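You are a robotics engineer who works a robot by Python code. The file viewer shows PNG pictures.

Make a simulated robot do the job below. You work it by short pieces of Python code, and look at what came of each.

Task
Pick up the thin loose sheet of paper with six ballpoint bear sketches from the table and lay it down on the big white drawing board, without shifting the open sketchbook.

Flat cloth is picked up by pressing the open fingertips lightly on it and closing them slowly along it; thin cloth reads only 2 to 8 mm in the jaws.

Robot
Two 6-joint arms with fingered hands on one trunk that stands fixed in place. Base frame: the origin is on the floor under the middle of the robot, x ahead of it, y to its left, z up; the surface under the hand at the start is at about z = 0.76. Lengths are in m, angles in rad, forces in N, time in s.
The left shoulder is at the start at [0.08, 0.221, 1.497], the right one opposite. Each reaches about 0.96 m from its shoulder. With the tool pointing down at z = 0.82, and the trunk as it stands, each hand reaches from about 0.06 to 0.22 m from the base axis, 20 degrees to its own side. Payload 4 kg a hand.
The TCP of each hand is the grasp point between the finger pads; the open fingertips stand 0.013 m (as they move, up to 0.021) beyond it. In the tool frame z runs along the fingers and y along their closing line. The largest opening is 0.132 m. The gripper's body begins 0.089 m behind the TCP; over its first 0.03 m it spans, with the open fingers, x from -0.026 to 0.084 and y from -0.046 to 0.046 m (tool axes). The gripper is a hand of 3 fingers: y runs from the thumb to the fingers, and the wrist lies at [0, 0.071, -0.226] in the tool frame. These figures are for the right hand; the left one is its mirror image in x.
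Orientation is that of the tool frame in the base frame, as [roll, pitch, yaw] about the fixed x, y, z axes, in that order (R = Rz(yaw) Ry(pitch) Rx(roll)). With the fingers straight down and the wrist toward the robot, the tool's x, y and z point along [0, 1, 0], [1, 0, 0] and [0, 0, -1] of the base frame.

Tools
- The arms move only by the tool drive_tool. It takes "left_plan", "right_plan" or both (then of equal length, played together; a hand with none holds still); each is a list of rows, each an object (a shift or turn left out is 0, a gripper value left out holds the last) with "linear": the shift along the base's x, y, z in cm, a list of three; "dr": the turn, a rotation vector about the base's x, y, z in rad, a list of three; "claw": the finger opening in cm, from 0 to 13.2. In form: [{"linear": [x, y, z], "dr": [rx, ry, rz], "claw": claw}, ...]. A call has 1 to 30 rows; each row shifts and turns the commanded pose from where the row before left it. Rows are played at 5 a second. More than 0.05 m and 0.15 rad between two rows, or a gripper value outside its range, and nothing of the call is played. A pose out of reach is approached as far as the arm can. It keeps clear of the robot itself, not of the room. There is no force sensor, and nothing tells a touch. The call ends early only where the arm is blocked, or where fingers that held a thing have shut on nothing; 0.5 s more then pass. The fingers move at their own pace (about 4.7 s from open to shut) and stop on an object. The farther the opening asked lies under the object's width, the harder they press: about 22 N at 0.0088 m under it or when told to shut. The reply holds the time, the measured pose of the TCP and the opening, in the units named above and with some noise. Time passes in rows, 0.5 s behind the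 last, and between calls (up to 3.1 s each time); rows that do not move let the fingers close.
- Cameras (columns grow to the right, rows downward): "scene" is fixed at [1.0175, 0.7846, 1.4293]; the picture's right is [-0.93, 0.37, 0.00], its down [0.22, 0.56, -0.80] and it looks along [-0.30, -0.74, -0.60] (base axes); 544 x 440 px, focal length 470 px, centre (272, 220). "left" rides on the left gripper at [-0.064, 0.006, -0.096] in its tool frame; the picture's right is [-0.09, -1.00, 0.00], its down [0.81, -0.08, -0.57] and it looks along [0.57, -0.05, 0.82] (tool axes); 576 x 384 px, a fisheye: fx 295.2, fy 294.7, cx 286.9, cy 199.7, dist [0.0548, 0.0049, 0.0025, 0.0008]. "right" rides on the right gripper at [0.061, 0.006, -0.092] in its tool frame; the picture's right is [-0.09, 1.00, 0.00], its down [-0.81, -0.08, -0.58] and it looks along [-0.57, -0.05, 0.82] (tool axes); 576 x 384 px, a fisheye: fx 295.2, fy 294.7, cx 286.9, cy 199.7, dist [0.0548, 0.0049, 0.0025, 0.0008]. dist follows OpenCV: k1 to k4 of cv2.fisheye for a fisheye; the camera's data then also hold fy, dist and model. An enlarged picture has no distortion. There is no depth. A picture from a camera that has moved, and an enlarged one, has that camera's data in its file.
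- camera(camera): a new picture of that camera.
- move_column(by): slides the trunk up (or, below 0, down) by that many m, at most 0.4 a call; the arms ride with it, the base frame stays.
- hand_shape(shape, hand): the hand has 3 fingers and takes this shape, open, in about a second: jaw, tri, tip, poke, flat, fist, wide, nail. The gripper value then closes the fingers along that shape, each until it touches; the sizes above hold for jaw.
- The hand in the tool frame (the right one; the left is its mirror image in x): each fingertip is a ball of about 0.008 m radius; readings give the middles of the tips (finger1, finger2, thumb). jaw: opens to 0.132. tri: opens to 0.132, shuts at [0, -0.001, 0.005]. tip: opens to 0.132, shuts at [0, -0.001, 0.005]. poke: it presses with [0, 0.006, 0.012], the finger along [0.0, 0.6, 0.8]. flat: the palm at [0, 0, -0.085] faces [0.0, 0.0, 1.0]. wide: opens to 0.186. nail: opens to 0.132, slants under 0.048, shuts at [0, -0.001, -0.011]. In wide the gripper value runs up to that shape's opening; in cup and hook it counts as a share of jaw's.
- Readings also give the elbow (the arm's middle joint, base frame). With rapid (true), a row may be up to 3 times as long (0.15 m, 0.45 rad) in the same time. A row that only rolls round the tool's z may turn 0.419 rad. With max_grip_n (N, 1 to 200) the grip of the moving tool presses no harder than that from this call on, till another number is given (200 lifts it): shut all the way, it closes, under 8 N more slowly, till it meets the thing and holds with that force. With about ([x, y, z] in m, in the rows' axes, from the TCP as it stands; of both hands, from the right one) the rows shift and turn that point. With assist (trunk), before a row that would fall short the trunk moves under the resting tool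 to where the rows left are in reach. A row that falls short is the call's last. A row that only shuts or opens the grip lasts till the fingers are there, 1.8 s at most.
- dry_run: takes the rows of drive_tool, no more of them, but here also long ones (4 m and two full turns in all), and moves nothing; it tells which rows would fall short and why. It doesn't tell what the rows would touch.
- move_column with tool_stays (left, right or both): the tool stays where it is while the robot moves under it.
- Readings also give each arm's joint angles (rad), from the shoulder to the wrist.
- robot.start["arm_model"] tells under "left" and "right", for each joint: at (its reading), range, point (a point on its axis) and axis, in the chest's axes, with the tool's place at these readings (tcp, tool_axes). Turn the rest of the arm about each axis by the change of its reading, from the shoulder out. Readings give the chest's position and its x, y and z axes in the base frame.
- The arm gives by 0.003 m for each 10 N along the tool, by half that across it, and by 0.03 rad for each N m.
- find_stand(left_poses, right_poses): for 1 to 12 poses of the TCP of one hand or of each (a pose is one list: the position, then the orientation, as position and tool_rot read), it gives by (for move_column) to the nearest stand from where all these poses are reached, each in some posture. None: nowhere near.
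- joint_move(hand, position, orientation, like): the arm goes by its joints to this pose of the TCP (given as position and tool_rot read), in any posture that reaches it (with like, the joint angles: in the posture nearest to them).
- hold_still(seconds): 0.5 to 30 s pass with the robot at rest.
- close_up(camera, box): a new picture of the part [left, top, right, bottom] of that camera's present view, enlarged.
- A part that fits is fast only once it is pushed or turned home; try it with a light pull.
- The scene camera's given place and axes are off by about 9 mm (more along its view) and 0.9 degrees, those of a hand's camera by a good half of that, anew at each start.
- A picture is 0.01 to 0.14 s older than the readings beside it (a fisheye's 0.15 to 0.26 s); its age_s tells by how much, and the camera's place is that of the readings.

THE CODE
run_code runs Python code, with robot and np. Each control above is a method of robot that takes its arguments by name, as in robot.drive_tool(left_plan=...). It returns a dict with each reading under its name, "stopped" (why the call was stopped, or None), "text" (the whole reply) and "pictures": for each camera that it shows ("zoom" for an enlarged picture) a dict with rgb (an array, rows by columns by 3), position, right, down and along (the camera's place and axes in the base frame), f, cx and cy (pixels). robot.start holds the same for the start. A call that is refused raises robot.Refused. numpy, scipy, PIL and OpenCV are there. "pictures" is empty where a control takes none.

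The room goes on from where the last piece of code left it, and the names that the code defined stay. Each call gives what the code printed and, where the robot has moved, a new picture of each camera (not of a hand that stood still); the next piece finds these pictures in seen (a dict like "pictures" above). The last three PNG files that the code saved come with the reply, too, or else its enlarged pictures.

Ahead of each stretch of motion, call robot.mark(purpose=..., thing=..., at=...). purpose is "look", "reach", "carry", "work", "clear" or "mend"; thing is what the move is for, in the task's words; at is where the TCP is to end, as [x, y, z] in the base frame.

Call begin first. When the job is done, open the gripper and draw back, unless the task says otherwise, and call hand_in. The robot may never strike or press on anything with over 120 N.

Request:
begin()

```text
The code runs in /workdir/runs/start0.
time_s: 0.0
left_position: [0.7287, 0.2207, 0.9589]
left_tool_rot: [2.641, -0.001, 1.57]
left_finger_gap: 0.1319
left_shape: jaw
left_fingertips: [[-0.0119, 0.0742, 0.0044], [0.0122, 0.0736, 0.0046], [0.0001, -0.0743, 0.0036]]
left_joint angles: [0.0, 0.642, 0.0, 0.965, 0.0, -1.801, 0.0]
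left_elbow: [0.3335, 0.2218, 1.2188]
right_position: [0.6586, -0.1779, 0.9569]
right_tool_rot: [-3.14, -0.002, 1.572]
right_finger_gap: 0.132
right_shape: jaw
right_fingertips: [[0.0125, 0.0739, 0.0056], [-0.0121, 0.0742, 0.0056], [0.0, -0.0754, 0.0038]]
right_joint angles: [-0.068, 0.934, 0.0, 0.393, 0.049, -2.021, 0.073]
right_elbow: [0.4027, -0.1985, 1.3057]
trunk travel left (down, up): [-0.749, 0.091]
chest position: [0.0058, -0.0003, 1.4966]
chest axes: [[1.0, -0.0002, -0.0039], [0.0002, 1.0, -0.0001], [0.0039, 0.0001, 1.0]]
at 0 s; pictures: scene, right, left
```

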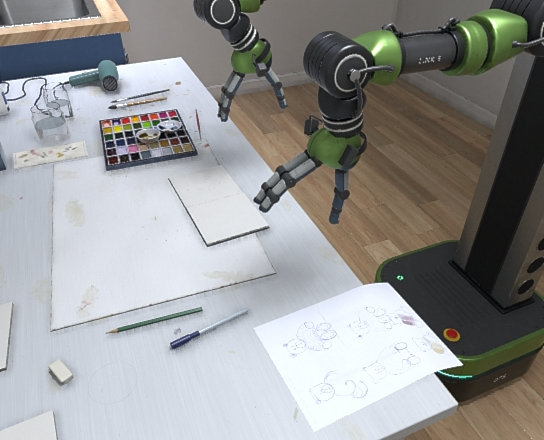

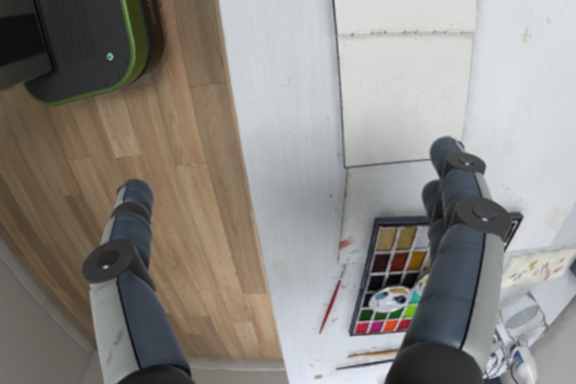

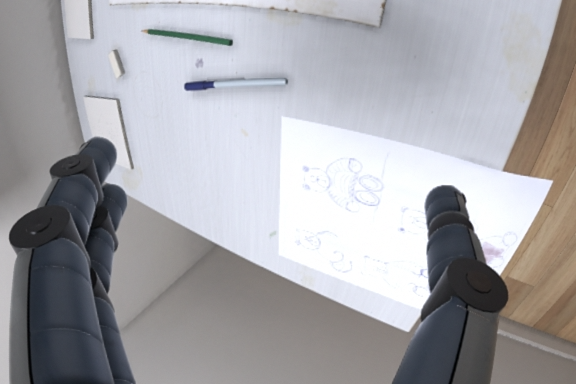

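```python
from PIL import Image
import cv2, json
S=robot.start
print(S.keys())
for k,p in S['pictures'].items():
    print(k,{a:(b if a!='rgb' else b.shape) for a,b in p.items()})
print(json.dumps(S['arm_model'],indent=0,default=str)[:4000].replace('\n',' '))
def save(p,name,s=1):
    im=Image.fromarray(p['rgb'])
    if s!=1: im=im.resize((im.width*s,im.height*s),Image.LANCZOS)
    im.save(name)
save(S['pictures']['scene'],'a.png',2)
save(S['pictures']['left'],'b.png',2)
save(S['pictures']['right'],'c.png',2)
```

```text
dict_keys(['stopped', 'text', 'time_s', 'left_position', 'left_tool_rot', 'left_finger_gap', 'left_shape', 'left_fingertips', 'left_joint angles', 'left_elbow', 'right_position', 'right_tool_rot', 'right_finger_gap', 'right_shape', 'right_fingertips', 'right_joint angles', 'right_elbow', 'trunk travel left (down, up)', 'chest position', 'chest axes', 'pictures', 'arm_model'])
scene {'position': array([1.0175, 0.7846, 1.4293]), 'right': array([-0.928 ,  0.3725,  0.    ]), 'down': array([ 0.2246,  0.5595, -0.7979]), 'along': array([-0.2972, -0.7404, -0.6029]), 'f': 469.9, 'cx': 272.0, 'cy': 220.0, 'age_s': 0.078, 'rgb': (440, 544, 3)}
right {'position': array([ 0.6655, -0.1164,  1.0485]), 'right': array([ 0.9957, -0.0929, -0.0017]), 'down': array([-0.0751, -0.815 ,  0.5745]), 'along': array([-0.0547, -0.5719, -0.8184]), 'f': 295.2, 'cx': 286.9, 'cy': 199.7, 'fy': 294.7, 'dist': array([0.0548, 0.0049, 0.0025, 0.0008]), 'model': 'fisheye', 'age_s': 0.171, 'rgb': (384, 576, 3)}
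left {'position': array([0.6871, 0.1574, 1.046 ]), 'right': array([-0.8742, -0.0945, -0.4764]), 'down': array([-0.3437,  0.8134,  0.4693]), 'along': array([ 0.3432,  0.5739, -0.7435]), 'f': 295.2, 'cx': 286.9, 'cy': 199.7, 'fy': 294.7, 'dist': array([0.0548, 0.0049, 0.0025, 0.0008]), 'model': 'fisheye', 'age_s': 0.222, 'rgb': (384, 576, 3)}
{ "left": { "at": [ 0.0, 0.64158, 0.0, 0.96429, 0.0, -1.80118, -0.00017 ], "range": [ [ -1.8675, 1.8675 ], [ -1.15192, 2.16421 ], [ 0.0, 0.0 ], [ 0.03491, 2.56563 ], [ -2.86234, 2.86234 ], [ -2.00713, 2.00713 ], [ -3.00197, 3.00197 ] ], "point": [ [ 0.0738, 0.2206, 0.1041 ], [ 0.0742, 0.2206, 0.0005 ], [ 0.1419, 0.2206, -0.0894 ], [ 0.3301, 0.2206, -0.2763 ], [ 0.4409, 0.2206, -0.3099 ], [ 0.6733, 0.2206, -0.3009 ], [ 0.66, 0.2206, -0.3696 ] ], "axis": [ [ -0.0039, -0.0001, 1.0 ], [ 0.0, -1.0, -0.0001 ], [ 0.0, 0.0, 0.0 ], [ 0.0, -1.0, -0.0001 ], [ -0.9992, 0.0001, -0.0389 ], [ 0.0, -1.0, -0.0002 ], [ 0.1903, -0.0002, 0.9817 ] ], "slides": [ false, false, false, false, false, false, false ], "tcp": [ 0.721, 0.2207, -0.5325 ], "tool_axes": [ [ 0.0002, 1.0, 0.0002 ], [ 0.8744, -0.0003, 0.4852 ], [ 0.4852, 0.0001, -0.8744 ] ] }, "right": { "at": [ -0.06737, 0.93393, 0.0, 0.39357, 0.04817, -2.02196, 0.07295 ], "range": [ [ -1.8675, 1.8675 ], [ -1.15192, 2.16421 ], [ 0.0, 0.0 ], [ 0.03491, 2.56563 ], [ -2.86234, 2.86234 ], [ -2.00713, 2.00713 ], [ -3.00197, 3.00197 ] ], "point": [ [ 0.0738, -0.2211, 0.104 ], [ 0.0742, -0.221, 0.0004 ], [ 0.1647, -0.2149, -0.0661 ], [ 0.3983, -0.1992, -0.1908 ], [ 0.4954, -0.1926, -0.2536 ], [ 0.7208, -0.1774, -0.3088 ], [ 0.6761, -0.1774, -0.3627 ] ], "axis": [ [ 0.0039, 0.0001, -1.0 ], [ 0.0674, -0.9977, 0.0001 ], [ 0.0, 0.0, 0.0 ], [ 0.0674, -0.9977, 0.0001 ], [ 0.9693, 0.0654, -0.2371 ], [ 0.0559, -0.9973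, -0.0467 ], [ -0.6381, 0.0002, -0.7699 ] ], "slides": [ false, false, false, false, false, false, false ], "tcp": [ 0.6515, -0.1774, -0.5348 ], "tool_axes": [ [ 0.0002, 1.0, 0.0002 ], [ 1.0, -0.0002, 0.0061 ], [ 0.0061, 0.0002, -1.0 ] ] } }
at 0 s; pictures: a.png, b.png, c.png
```

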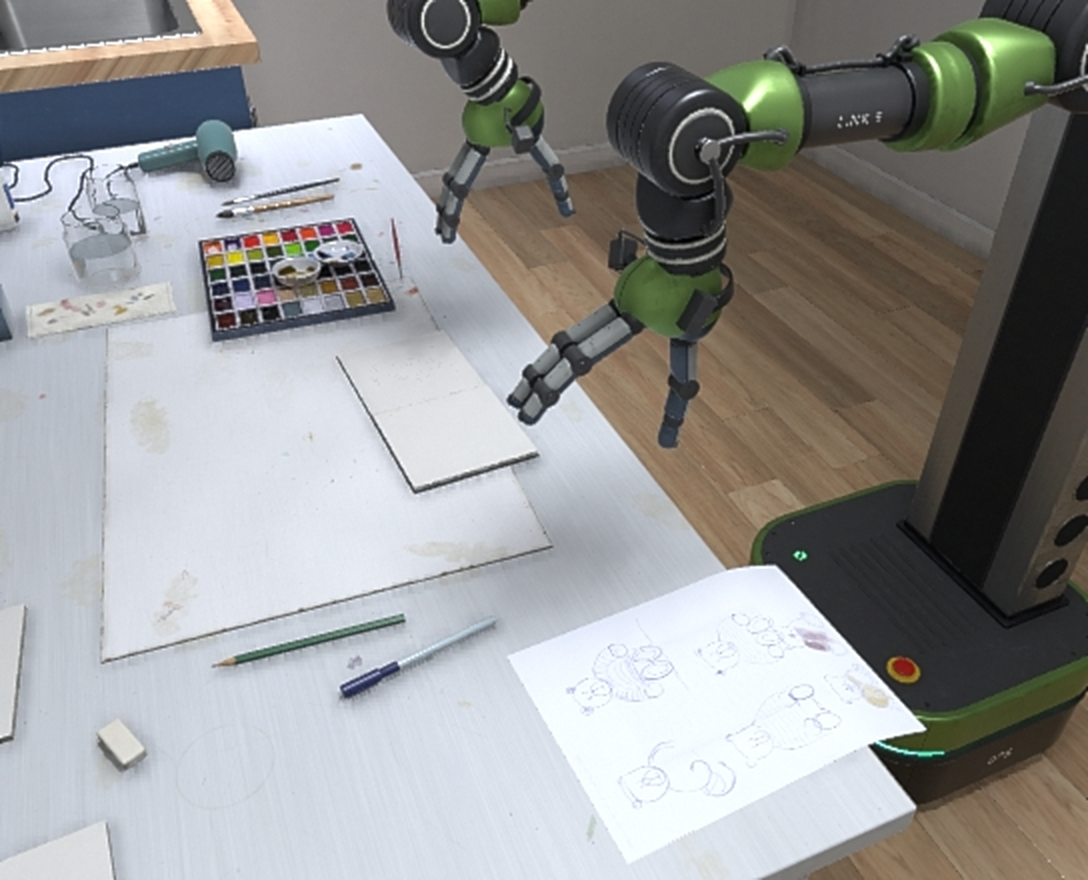

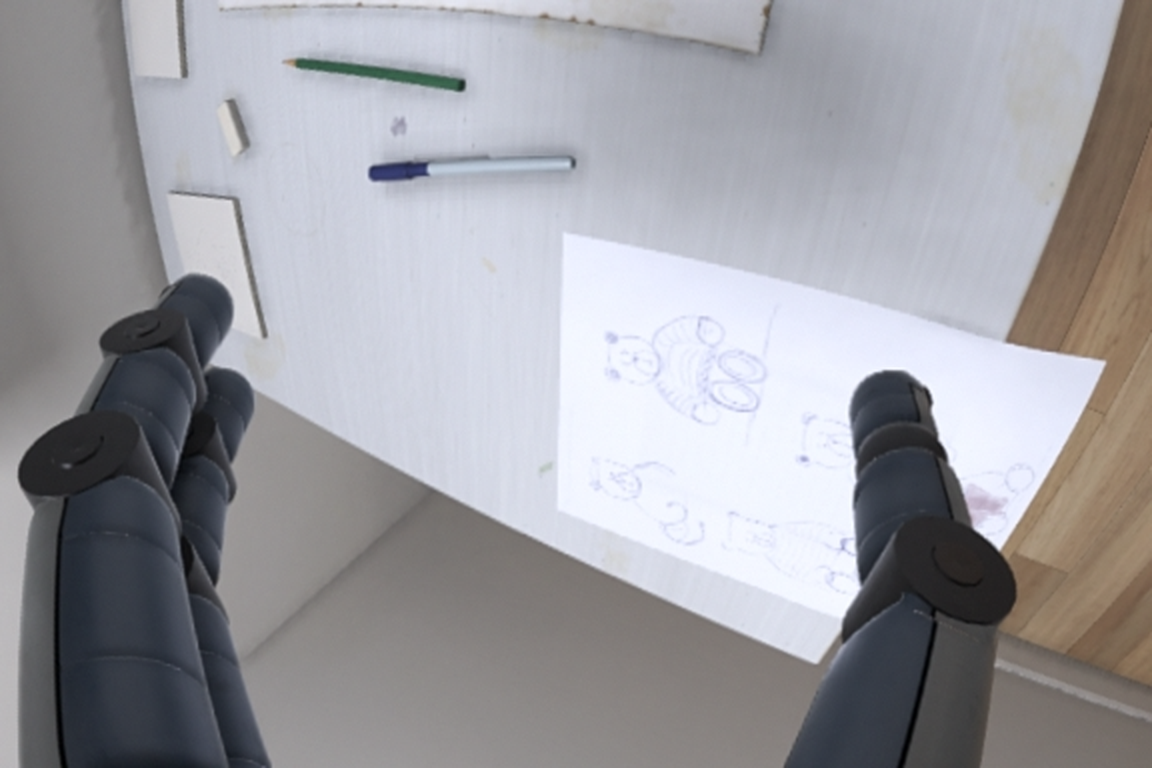

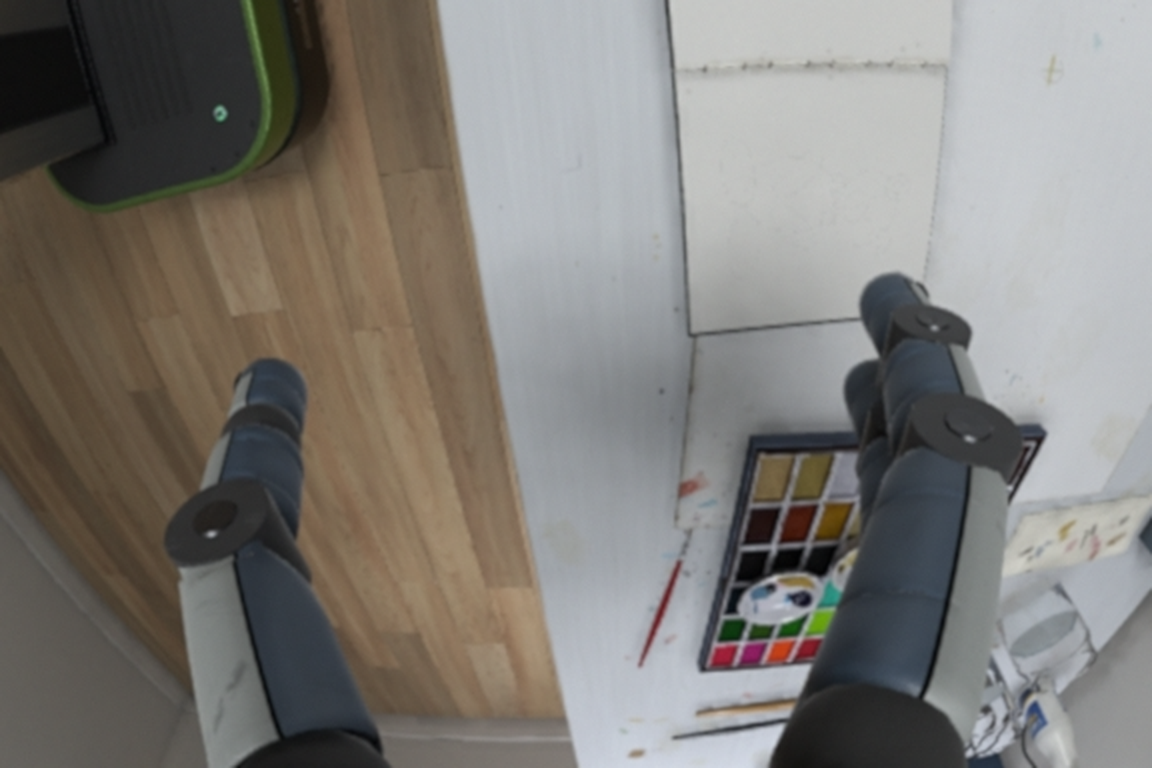

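```python
from scipy.spatial.transform import Rotation as Rot
np.set_printoptions(precision=4,suppress=True)
def ray(p,u,v):
    if p.get('model')=='fisheye':
        K=np.array([[p['f'],0,p['cx']],[0,p['fy'],p['cy']],[0,0,1]])
        xy=cv2.fisheye.undistortPoints(np.array([[[u,v]]],float),K,np.array(p['dist']))[0,0]
    else:
        xy=[(u-p['cx'])/p['f'],(v-p['cy'])/p.get('fy',p['f'])]
    d=xy[0]*np.array(p['right'])+xy[1]*np.array(p['down'])+np.array(p['along'])
    return np.array(p['position']),d/np.linalg.norm(d)
def onz(p,u,v,z=0.76):
    o,d=ray(p,u,v); return o+d*(z-o[2])/d[2]
def tri(*rs):
    A=np.zeros((3,3));b=np.zeros(3)
    for o,d in rs:
        M=np.eye(3)-np.outer(d,d);A+=M;b+=M@o
    x=np.linalg.solve(A,b)
    return x,[round(float(np.linalg.norm(np.cross(x-o,d))),4) for o,d in rs]
def proj(p,X):
    X=np.atleast_2d(X)-np.array(p['position'])
    c=np.stack([X@p['right'],X@p['down'],X@p['along']],1)
    if p.get('model')=='fisheye':
        r=np.hypot(c[:,0],c[:,1]);th=np.arctan2(r,c[:,2]);k=p['dist']
        td=th*(1+k[0]*th**2+k[1]*th**4+k[2]*th**6+k[3]*th**8)
        return np.stack([p['cx']+p['f']*td*c[:,0]/r,p['cy']+p['fy']*td*c[:,1]/r],1)
    return np.stack([p['cx']+p['f']*c[:,0]/c[:,2],p['cy']+p.get('fy',p['f'])*c[:,1]/c[:,2]],1)
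P0=S['pictures'];sc,lf,rt=P0['scene'],P0['left'],P0['right']
pairs={'paper far right':((509,657),(564,233)),'paper far left':((628,862),(558,510)),'paper near right':((776,565),(1105,361)),
'board near left':((551,546),(759,53)),'board far left':((103,660),(220,10)),'pencil tip':((213,666),(283,62)),'pencil end':((404,618),(464,85)),'pen cap':((342,692),(370,174)),'pen end':((495,621),(576,162)),'table corner':((916,808),(817,663)),'paper/edge':((730,570),(1006,342))}
for k,(a,b) in pairs.items():
    a=np.array(a)/2;b=np.array(b)/2
    print(k,onz(sc,*a),onz(lf,*b),tri(ray(sc,*a),ray(lf,*b)))
for k,a in {'paper near left':(925,729),'paper/edge left':(868,745),'table far corner':(361,114),'book a':(538,455),'book b':(415,490),'book c':(336,357),'book d':(440,330),'board far right':(108,328),'board near right':(412,281),'pal a':(213,339),'pal b':(396,309)}.items():
    print(k,onz(sc,*(np.array(a)/2)))
for k,a in {'book d':(692,335),'edge1':(440,0),'edge2':(500,380),'edge3':(575,766),'board near right':(677,527),'pal b':(750,436),'pal a':(1045,426),'book spine far':(948,65),'book spine near':(675,69)}.items():
    print(k,onz(rt,*(np.array(a)/2)))
z1=robot.close_up(camera='scene',box=[340,260,490,410])['pictures']['zoom'];save(z1,'a.png',2)
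z2=robot.close_up(camera='scene',box=[30,120,290,350])['pictures']['zoom'];save(z2,'b.png',2)
z3=robot.close_up(camera='left',box=[400,130,576,330])['pictures']['zoom'];save(z3,'c.png',2)
print(z1['rgb'].shape)
```

```text
paper far right [0.8383 0.2531 0.76  ] [0.8373 0.2693 0.76  ] (array([0.837 , 0.2636, 0.7689]), [0.0048, 0.0048])
paper far left [0.823  0.4672 0.76  ] [0.8216 0.4831 0.76  ] (array([0.8215, 0.4724, 0.7676]), [0.004, 0.004])
paper near right [0.5489 0.2427 0.76  ] [0.5488 0.2418 0.76  ] (array([0.5483, 0.242 , 0.7591]), [0.0, 0.0])
board near left [0.7482 0.133  0.76  ] [0.7478 0.156  0.76  ] (array([0.7498, 0.1528, 0.7758]), [0.0062, 0.0062])
board far left [1.1792 0.1199 0.76  ] [1.1706 0.1407 0.76  ] (array([1.1734, 0.1359, 0.7657]), [0.008, 0.008])
pencil tip [1.0879 0.1639 0.76  ] [1.0848 0.1847 0.76  ] (array([1.0831, 0.18  , 0.7681]), [0.0072, 0.0072])
pencil end [0.9142 0.1722 0.76  ] [0.9116 0.1937 0.76  ] (array([0.9113, 0.1885, 0.7698]), [0.0073, 0.0073])
pen cap [0.9868 0.2353 0.76  ] [0.9925 0.2602 0.76  ] (array([0.9839, 0.2526, 0.7742]), [0.0057, 0.0057])
pen end [0.8357 0.2078 0.76  ] [0.8341 0.2272 0.76  ] (array([0.8342, 0.2217, 0.7706]), [0.0061, 0.0061])
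table corner [0.5959 0.5112 0.76  ] [0.5968 0.5251 0.76  ] (array([0.6   , 0.5144, 0.7679]), [0.0007, 0.0007])
paper/edge [0.5954 0.2316 0.76  ] [0.5989 0.2517 0.76  ] (array([0.6051, 0.2457, 0.7771]), [0.0009, 0.0009])
paper near left [0.5407 0.4553 0.76  ]
paper/edge left [0.5948 0.4504 0.76  ]
table far corner [ 0.6185 -1.2821  0.76  ]
book a [ 0.7047 -0.0132  0.76  ]
book b [ 0.8538 -0.0054  0.76  ]
book c [ 0.8772 -0.3119  0.76  ]
book d [ 0.7275 -0.3282  0.76  ]
board far right [ 1.1579 -0.5069  0.76  ]
board near right [ 0.7245 -0.4847  0.76  ]
pal a [ 1.0246 -0.4212  0.76  ]
pal b [ 0.7693 -0.4093  0.76  ]
book d [ 0.7165 -0.28    0.76  ]
edge1 [ 0.6068 -0.0943  0.76  ]
edge2 [ 0.6044 -0.3002  0.76  ]
edge3 [ 0.5931 -0.9043  0.76  ]
board near right [ 0.71   -0.4371  0.76  ]
pal b [ 0.7561 -0.357   0.76  ]
pal a [ 0.9983 -0.3751  0.76  ]
book spine far [ 0.8512 -0.1318  0.76  ]
book spine near [ 0.7099 -0.137   0.76  ]
(440, 544, 3)
at 0 s; pictures: a.png, b.png, c.png
```

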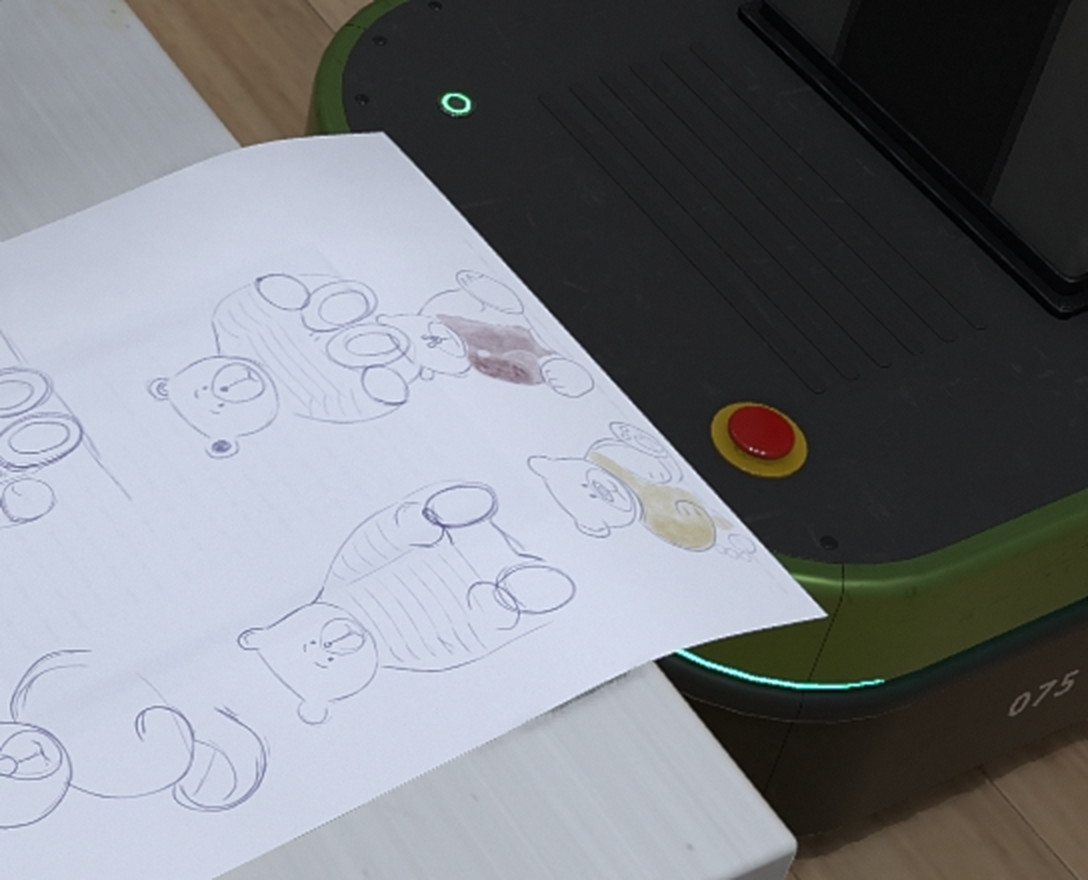

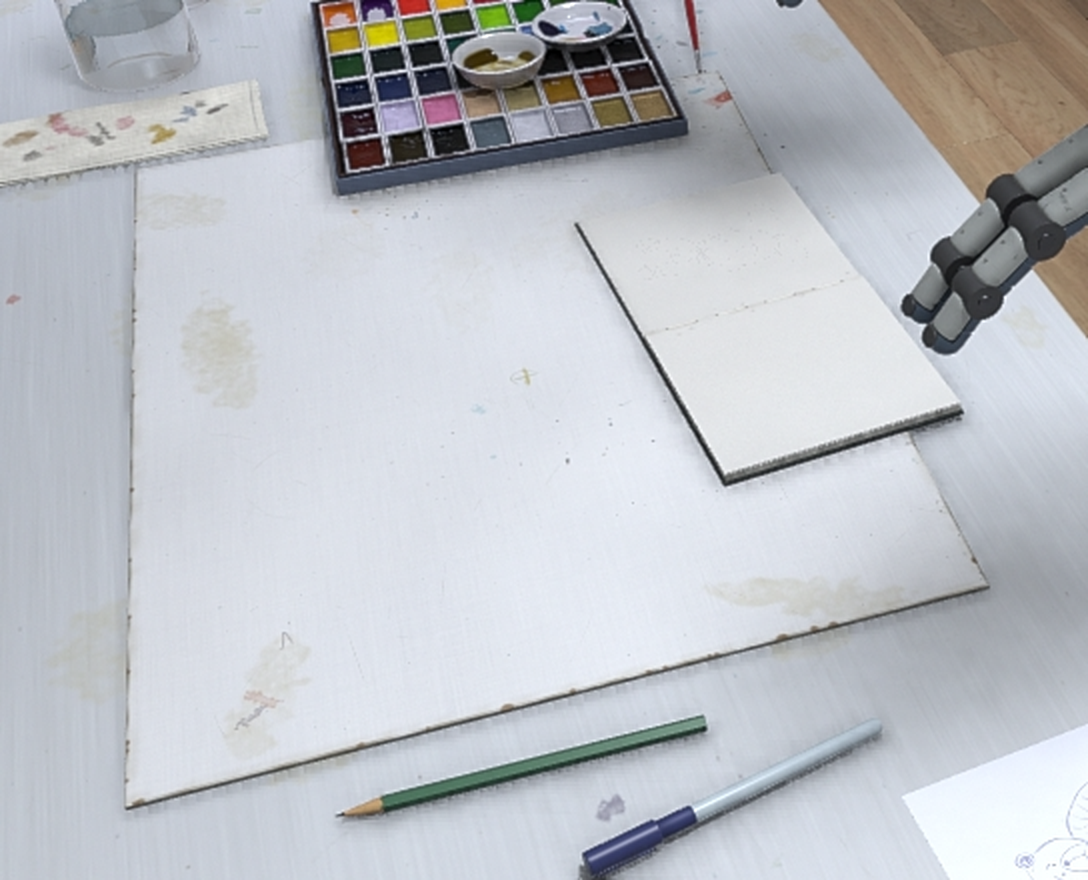

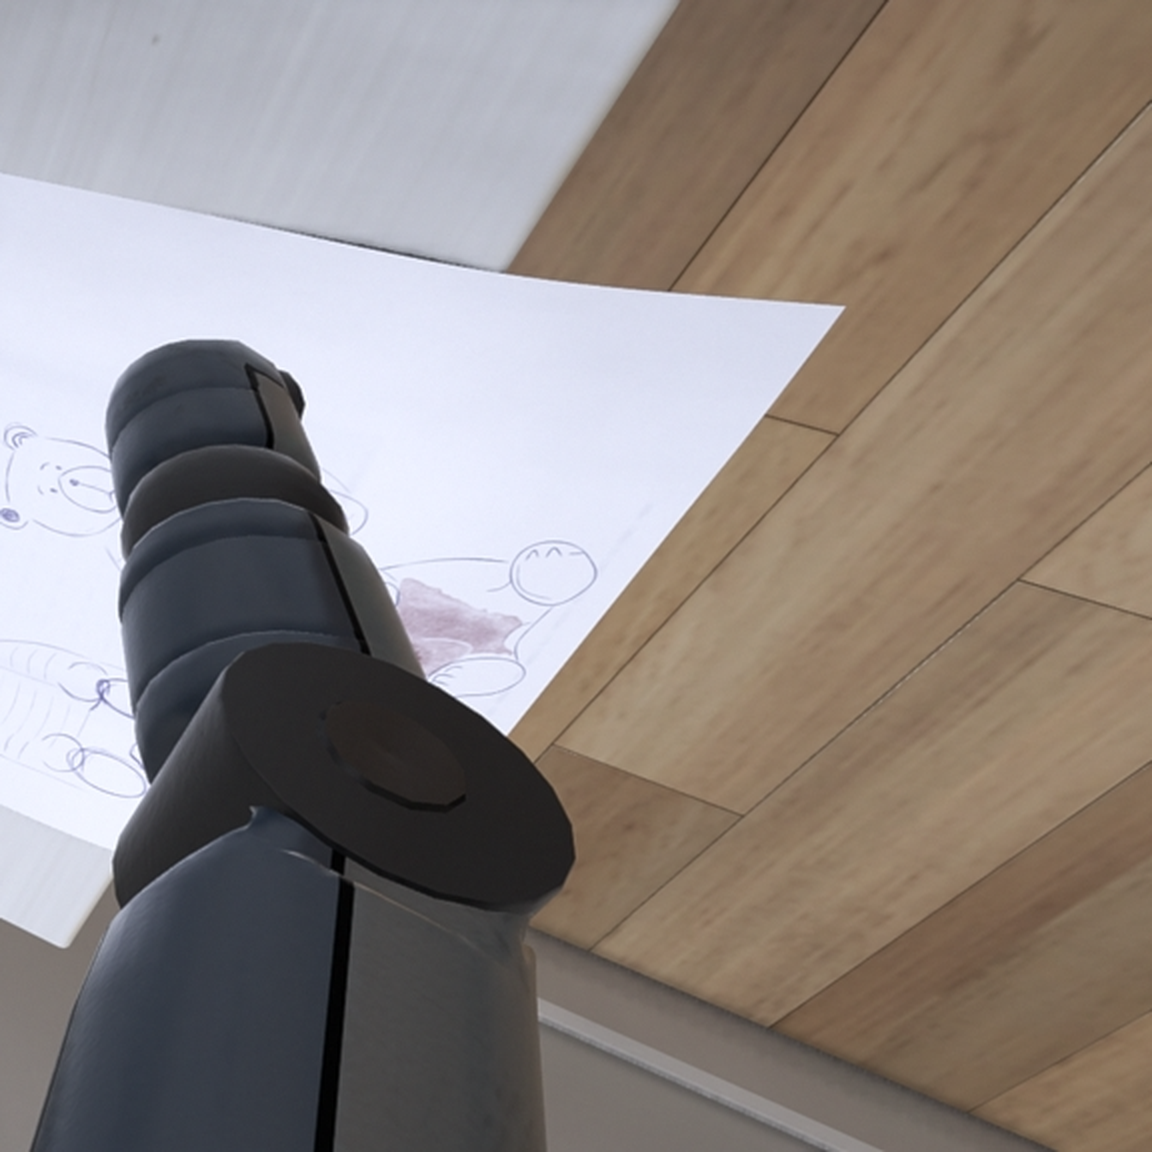

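```python
Z={}
def cu(name,cam,box,fn,s=2):
    Z[name]=robot.close_up(camera=cam,box=box)['pictures']['zoom'];Z[name]['cam']=cam;save(Z[name],fn,s)
    print(name,{a:(b if a!='rgb' else b.shape) for a,b in Z[name].items()})
z1['cam']='scene';z2['cam']='scene';z3['cam']='left'
Z.update(z1=z1,z2=z2,z3=z3)
cu('s3','scene',[200,85,360,230],'a.png')
cu('l2','left',[90,0,400,180],'b.png')
cu('r1','right',[310,0,550,280],'c.png')
```

```text
s3 {'position': array([1.0175, 0.7846, 1.4293]), 'right': array([-0.928 ,  0.3725,  0.    ]), 'down': array([ 0.2246,  0.5595, -0.7979]), 'along': array([-0.2972, -0.7404, -0.6029]), 'f': 1426.0, 'cx': 247.7, 'cy': 409.7, 'age_s': 0.078, 'rgb': (440, 544, 3), 'cam': 'scene'}
l2 {'position': array([0.6871, 0.1574, 1.046 ]), 'right': array([-0.8742, -0.0945, -0.4764]), 'down': array([-0.3437,  0.8134,  0.4693]), 'along': array([ 0.3432,  0.5739, -0.7435]), 'f': 424.9, 'cx': 379.7, 'cy': 495.1, 'age_s': 0.222, 'rgb': (576, 576, 3), 'cam': 'left'}
r1 {'position': array([ 0.6655, -0.1164,  1.0485]), 'right': array([ 0.9957, -0.0929, -0.0017]), 'down': array([-0.0751, -0.815 ,  0.5745]), 'along': array([-0.0547, -0.5719, -0.8184]), 'f': 409.7, 'cx': -10.1, 'cy': 428.1, 'age_s': 0.171, 'rgb': (576, 576, 3), 'cam': 'right'}
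at 0 s; pictures: a.png, b.png, c.png
```

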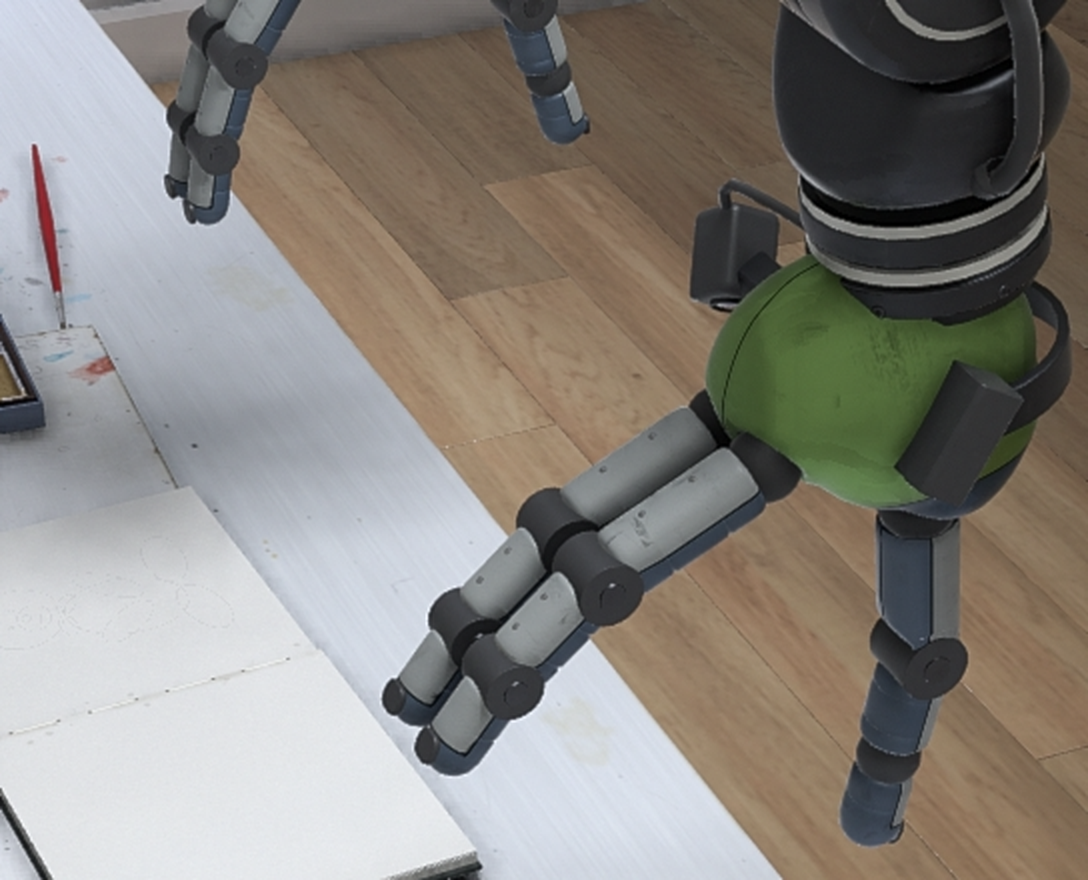

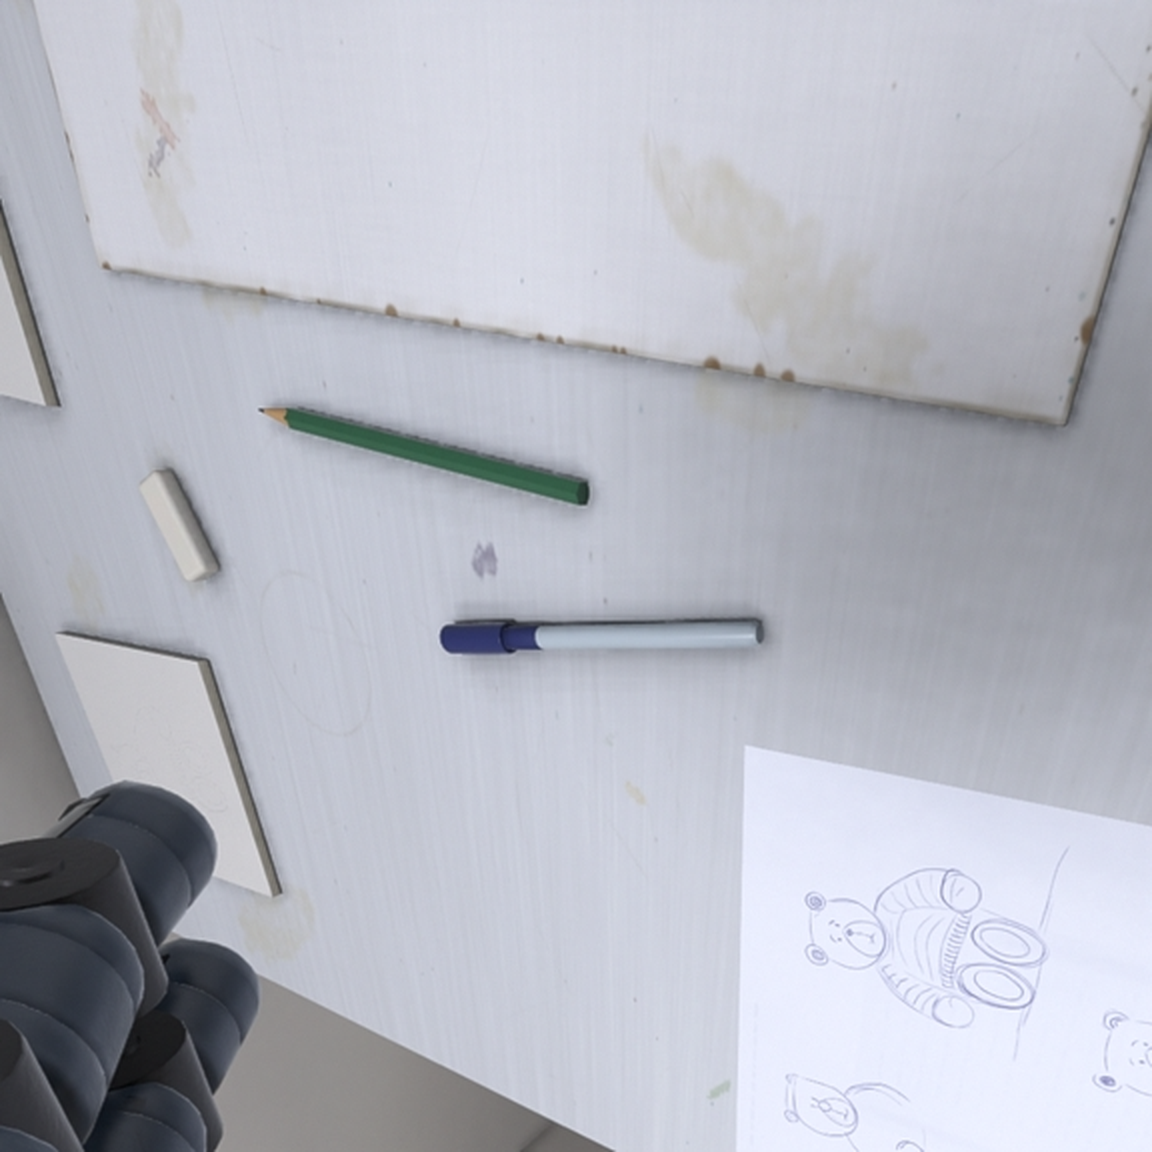

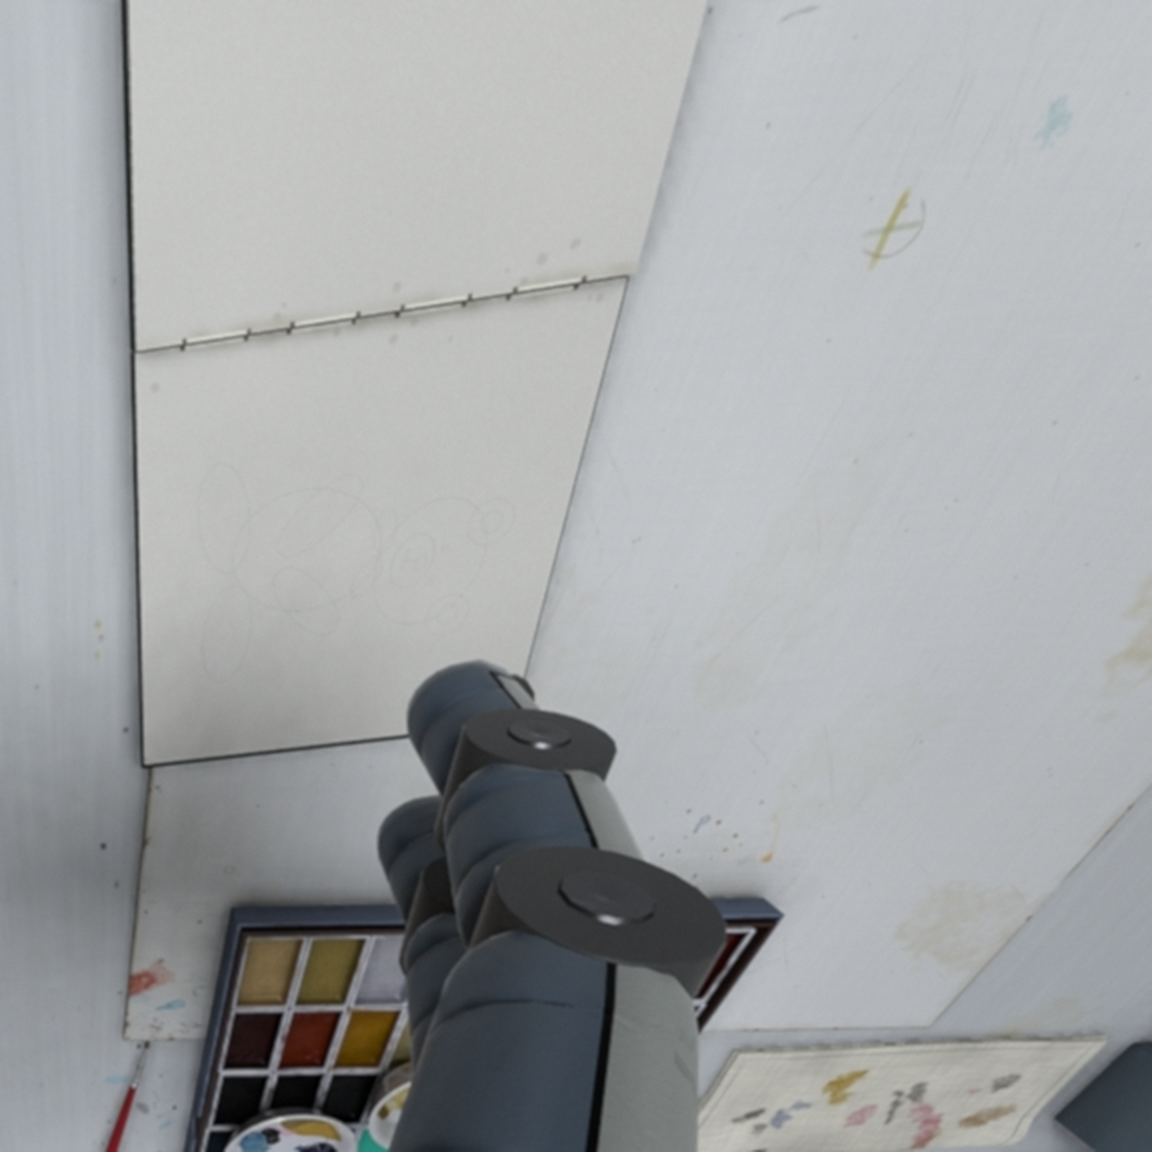

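```python
cu('s4','scene',[245,265,475,440],'a.png')
cu('l3','left',[250,100,450,345],'b.png')
cu('s5','scene',[400,340,490,440],'c.png')
```

```text
s4 {'position': array([1.0175, 0.7846, 1.4293]), 'right': array([-0.928 ,  0.3725,  0.    ]), 'down': array([ 0.2246,  0.5595, -0.7979]), 'along': array([-0.2972, -0.7404, -0.6029]), 'f': 1111.5, 'cx': 63.9, 'cy': -80.3, 'age_s': 0.078, 'rgb': (440, 544, 3), 'cam': 'scene'}
l3 {'position': array([0.6871, 0.1574, 1.046 ]), 'right': array([-0.8742, -0.0945, -0.4764]), 'down': array([-0.3437,  0.8134,  0.4693]), 'along': array([ 0.3432,  0.5739, -0.7435]), 'f': 596.3, 'cx': 133.4, 'cy': 228.4, 'age_s': 0.222, 'rgb': (576, 576, 3), 'cam': 'left'}
s5 {'position': array([1.0175, 0.7846, 1.4293]), 'right': array([-0.928 ,  0.3725,  0.    ]), 'down': array([ 0.2246,  0.5595, -0.7979]), 'along': array([-0.2972, -0.7404, -0.6029]), 'f': 2067.7, 'cx': -489.2, 'cy': -528.0, 'age_s': 0.078, 'rgb': (440, 544, 3), 'cam': 'scene'}
at 0 s; pictures: a.png, b.png, c.png
```

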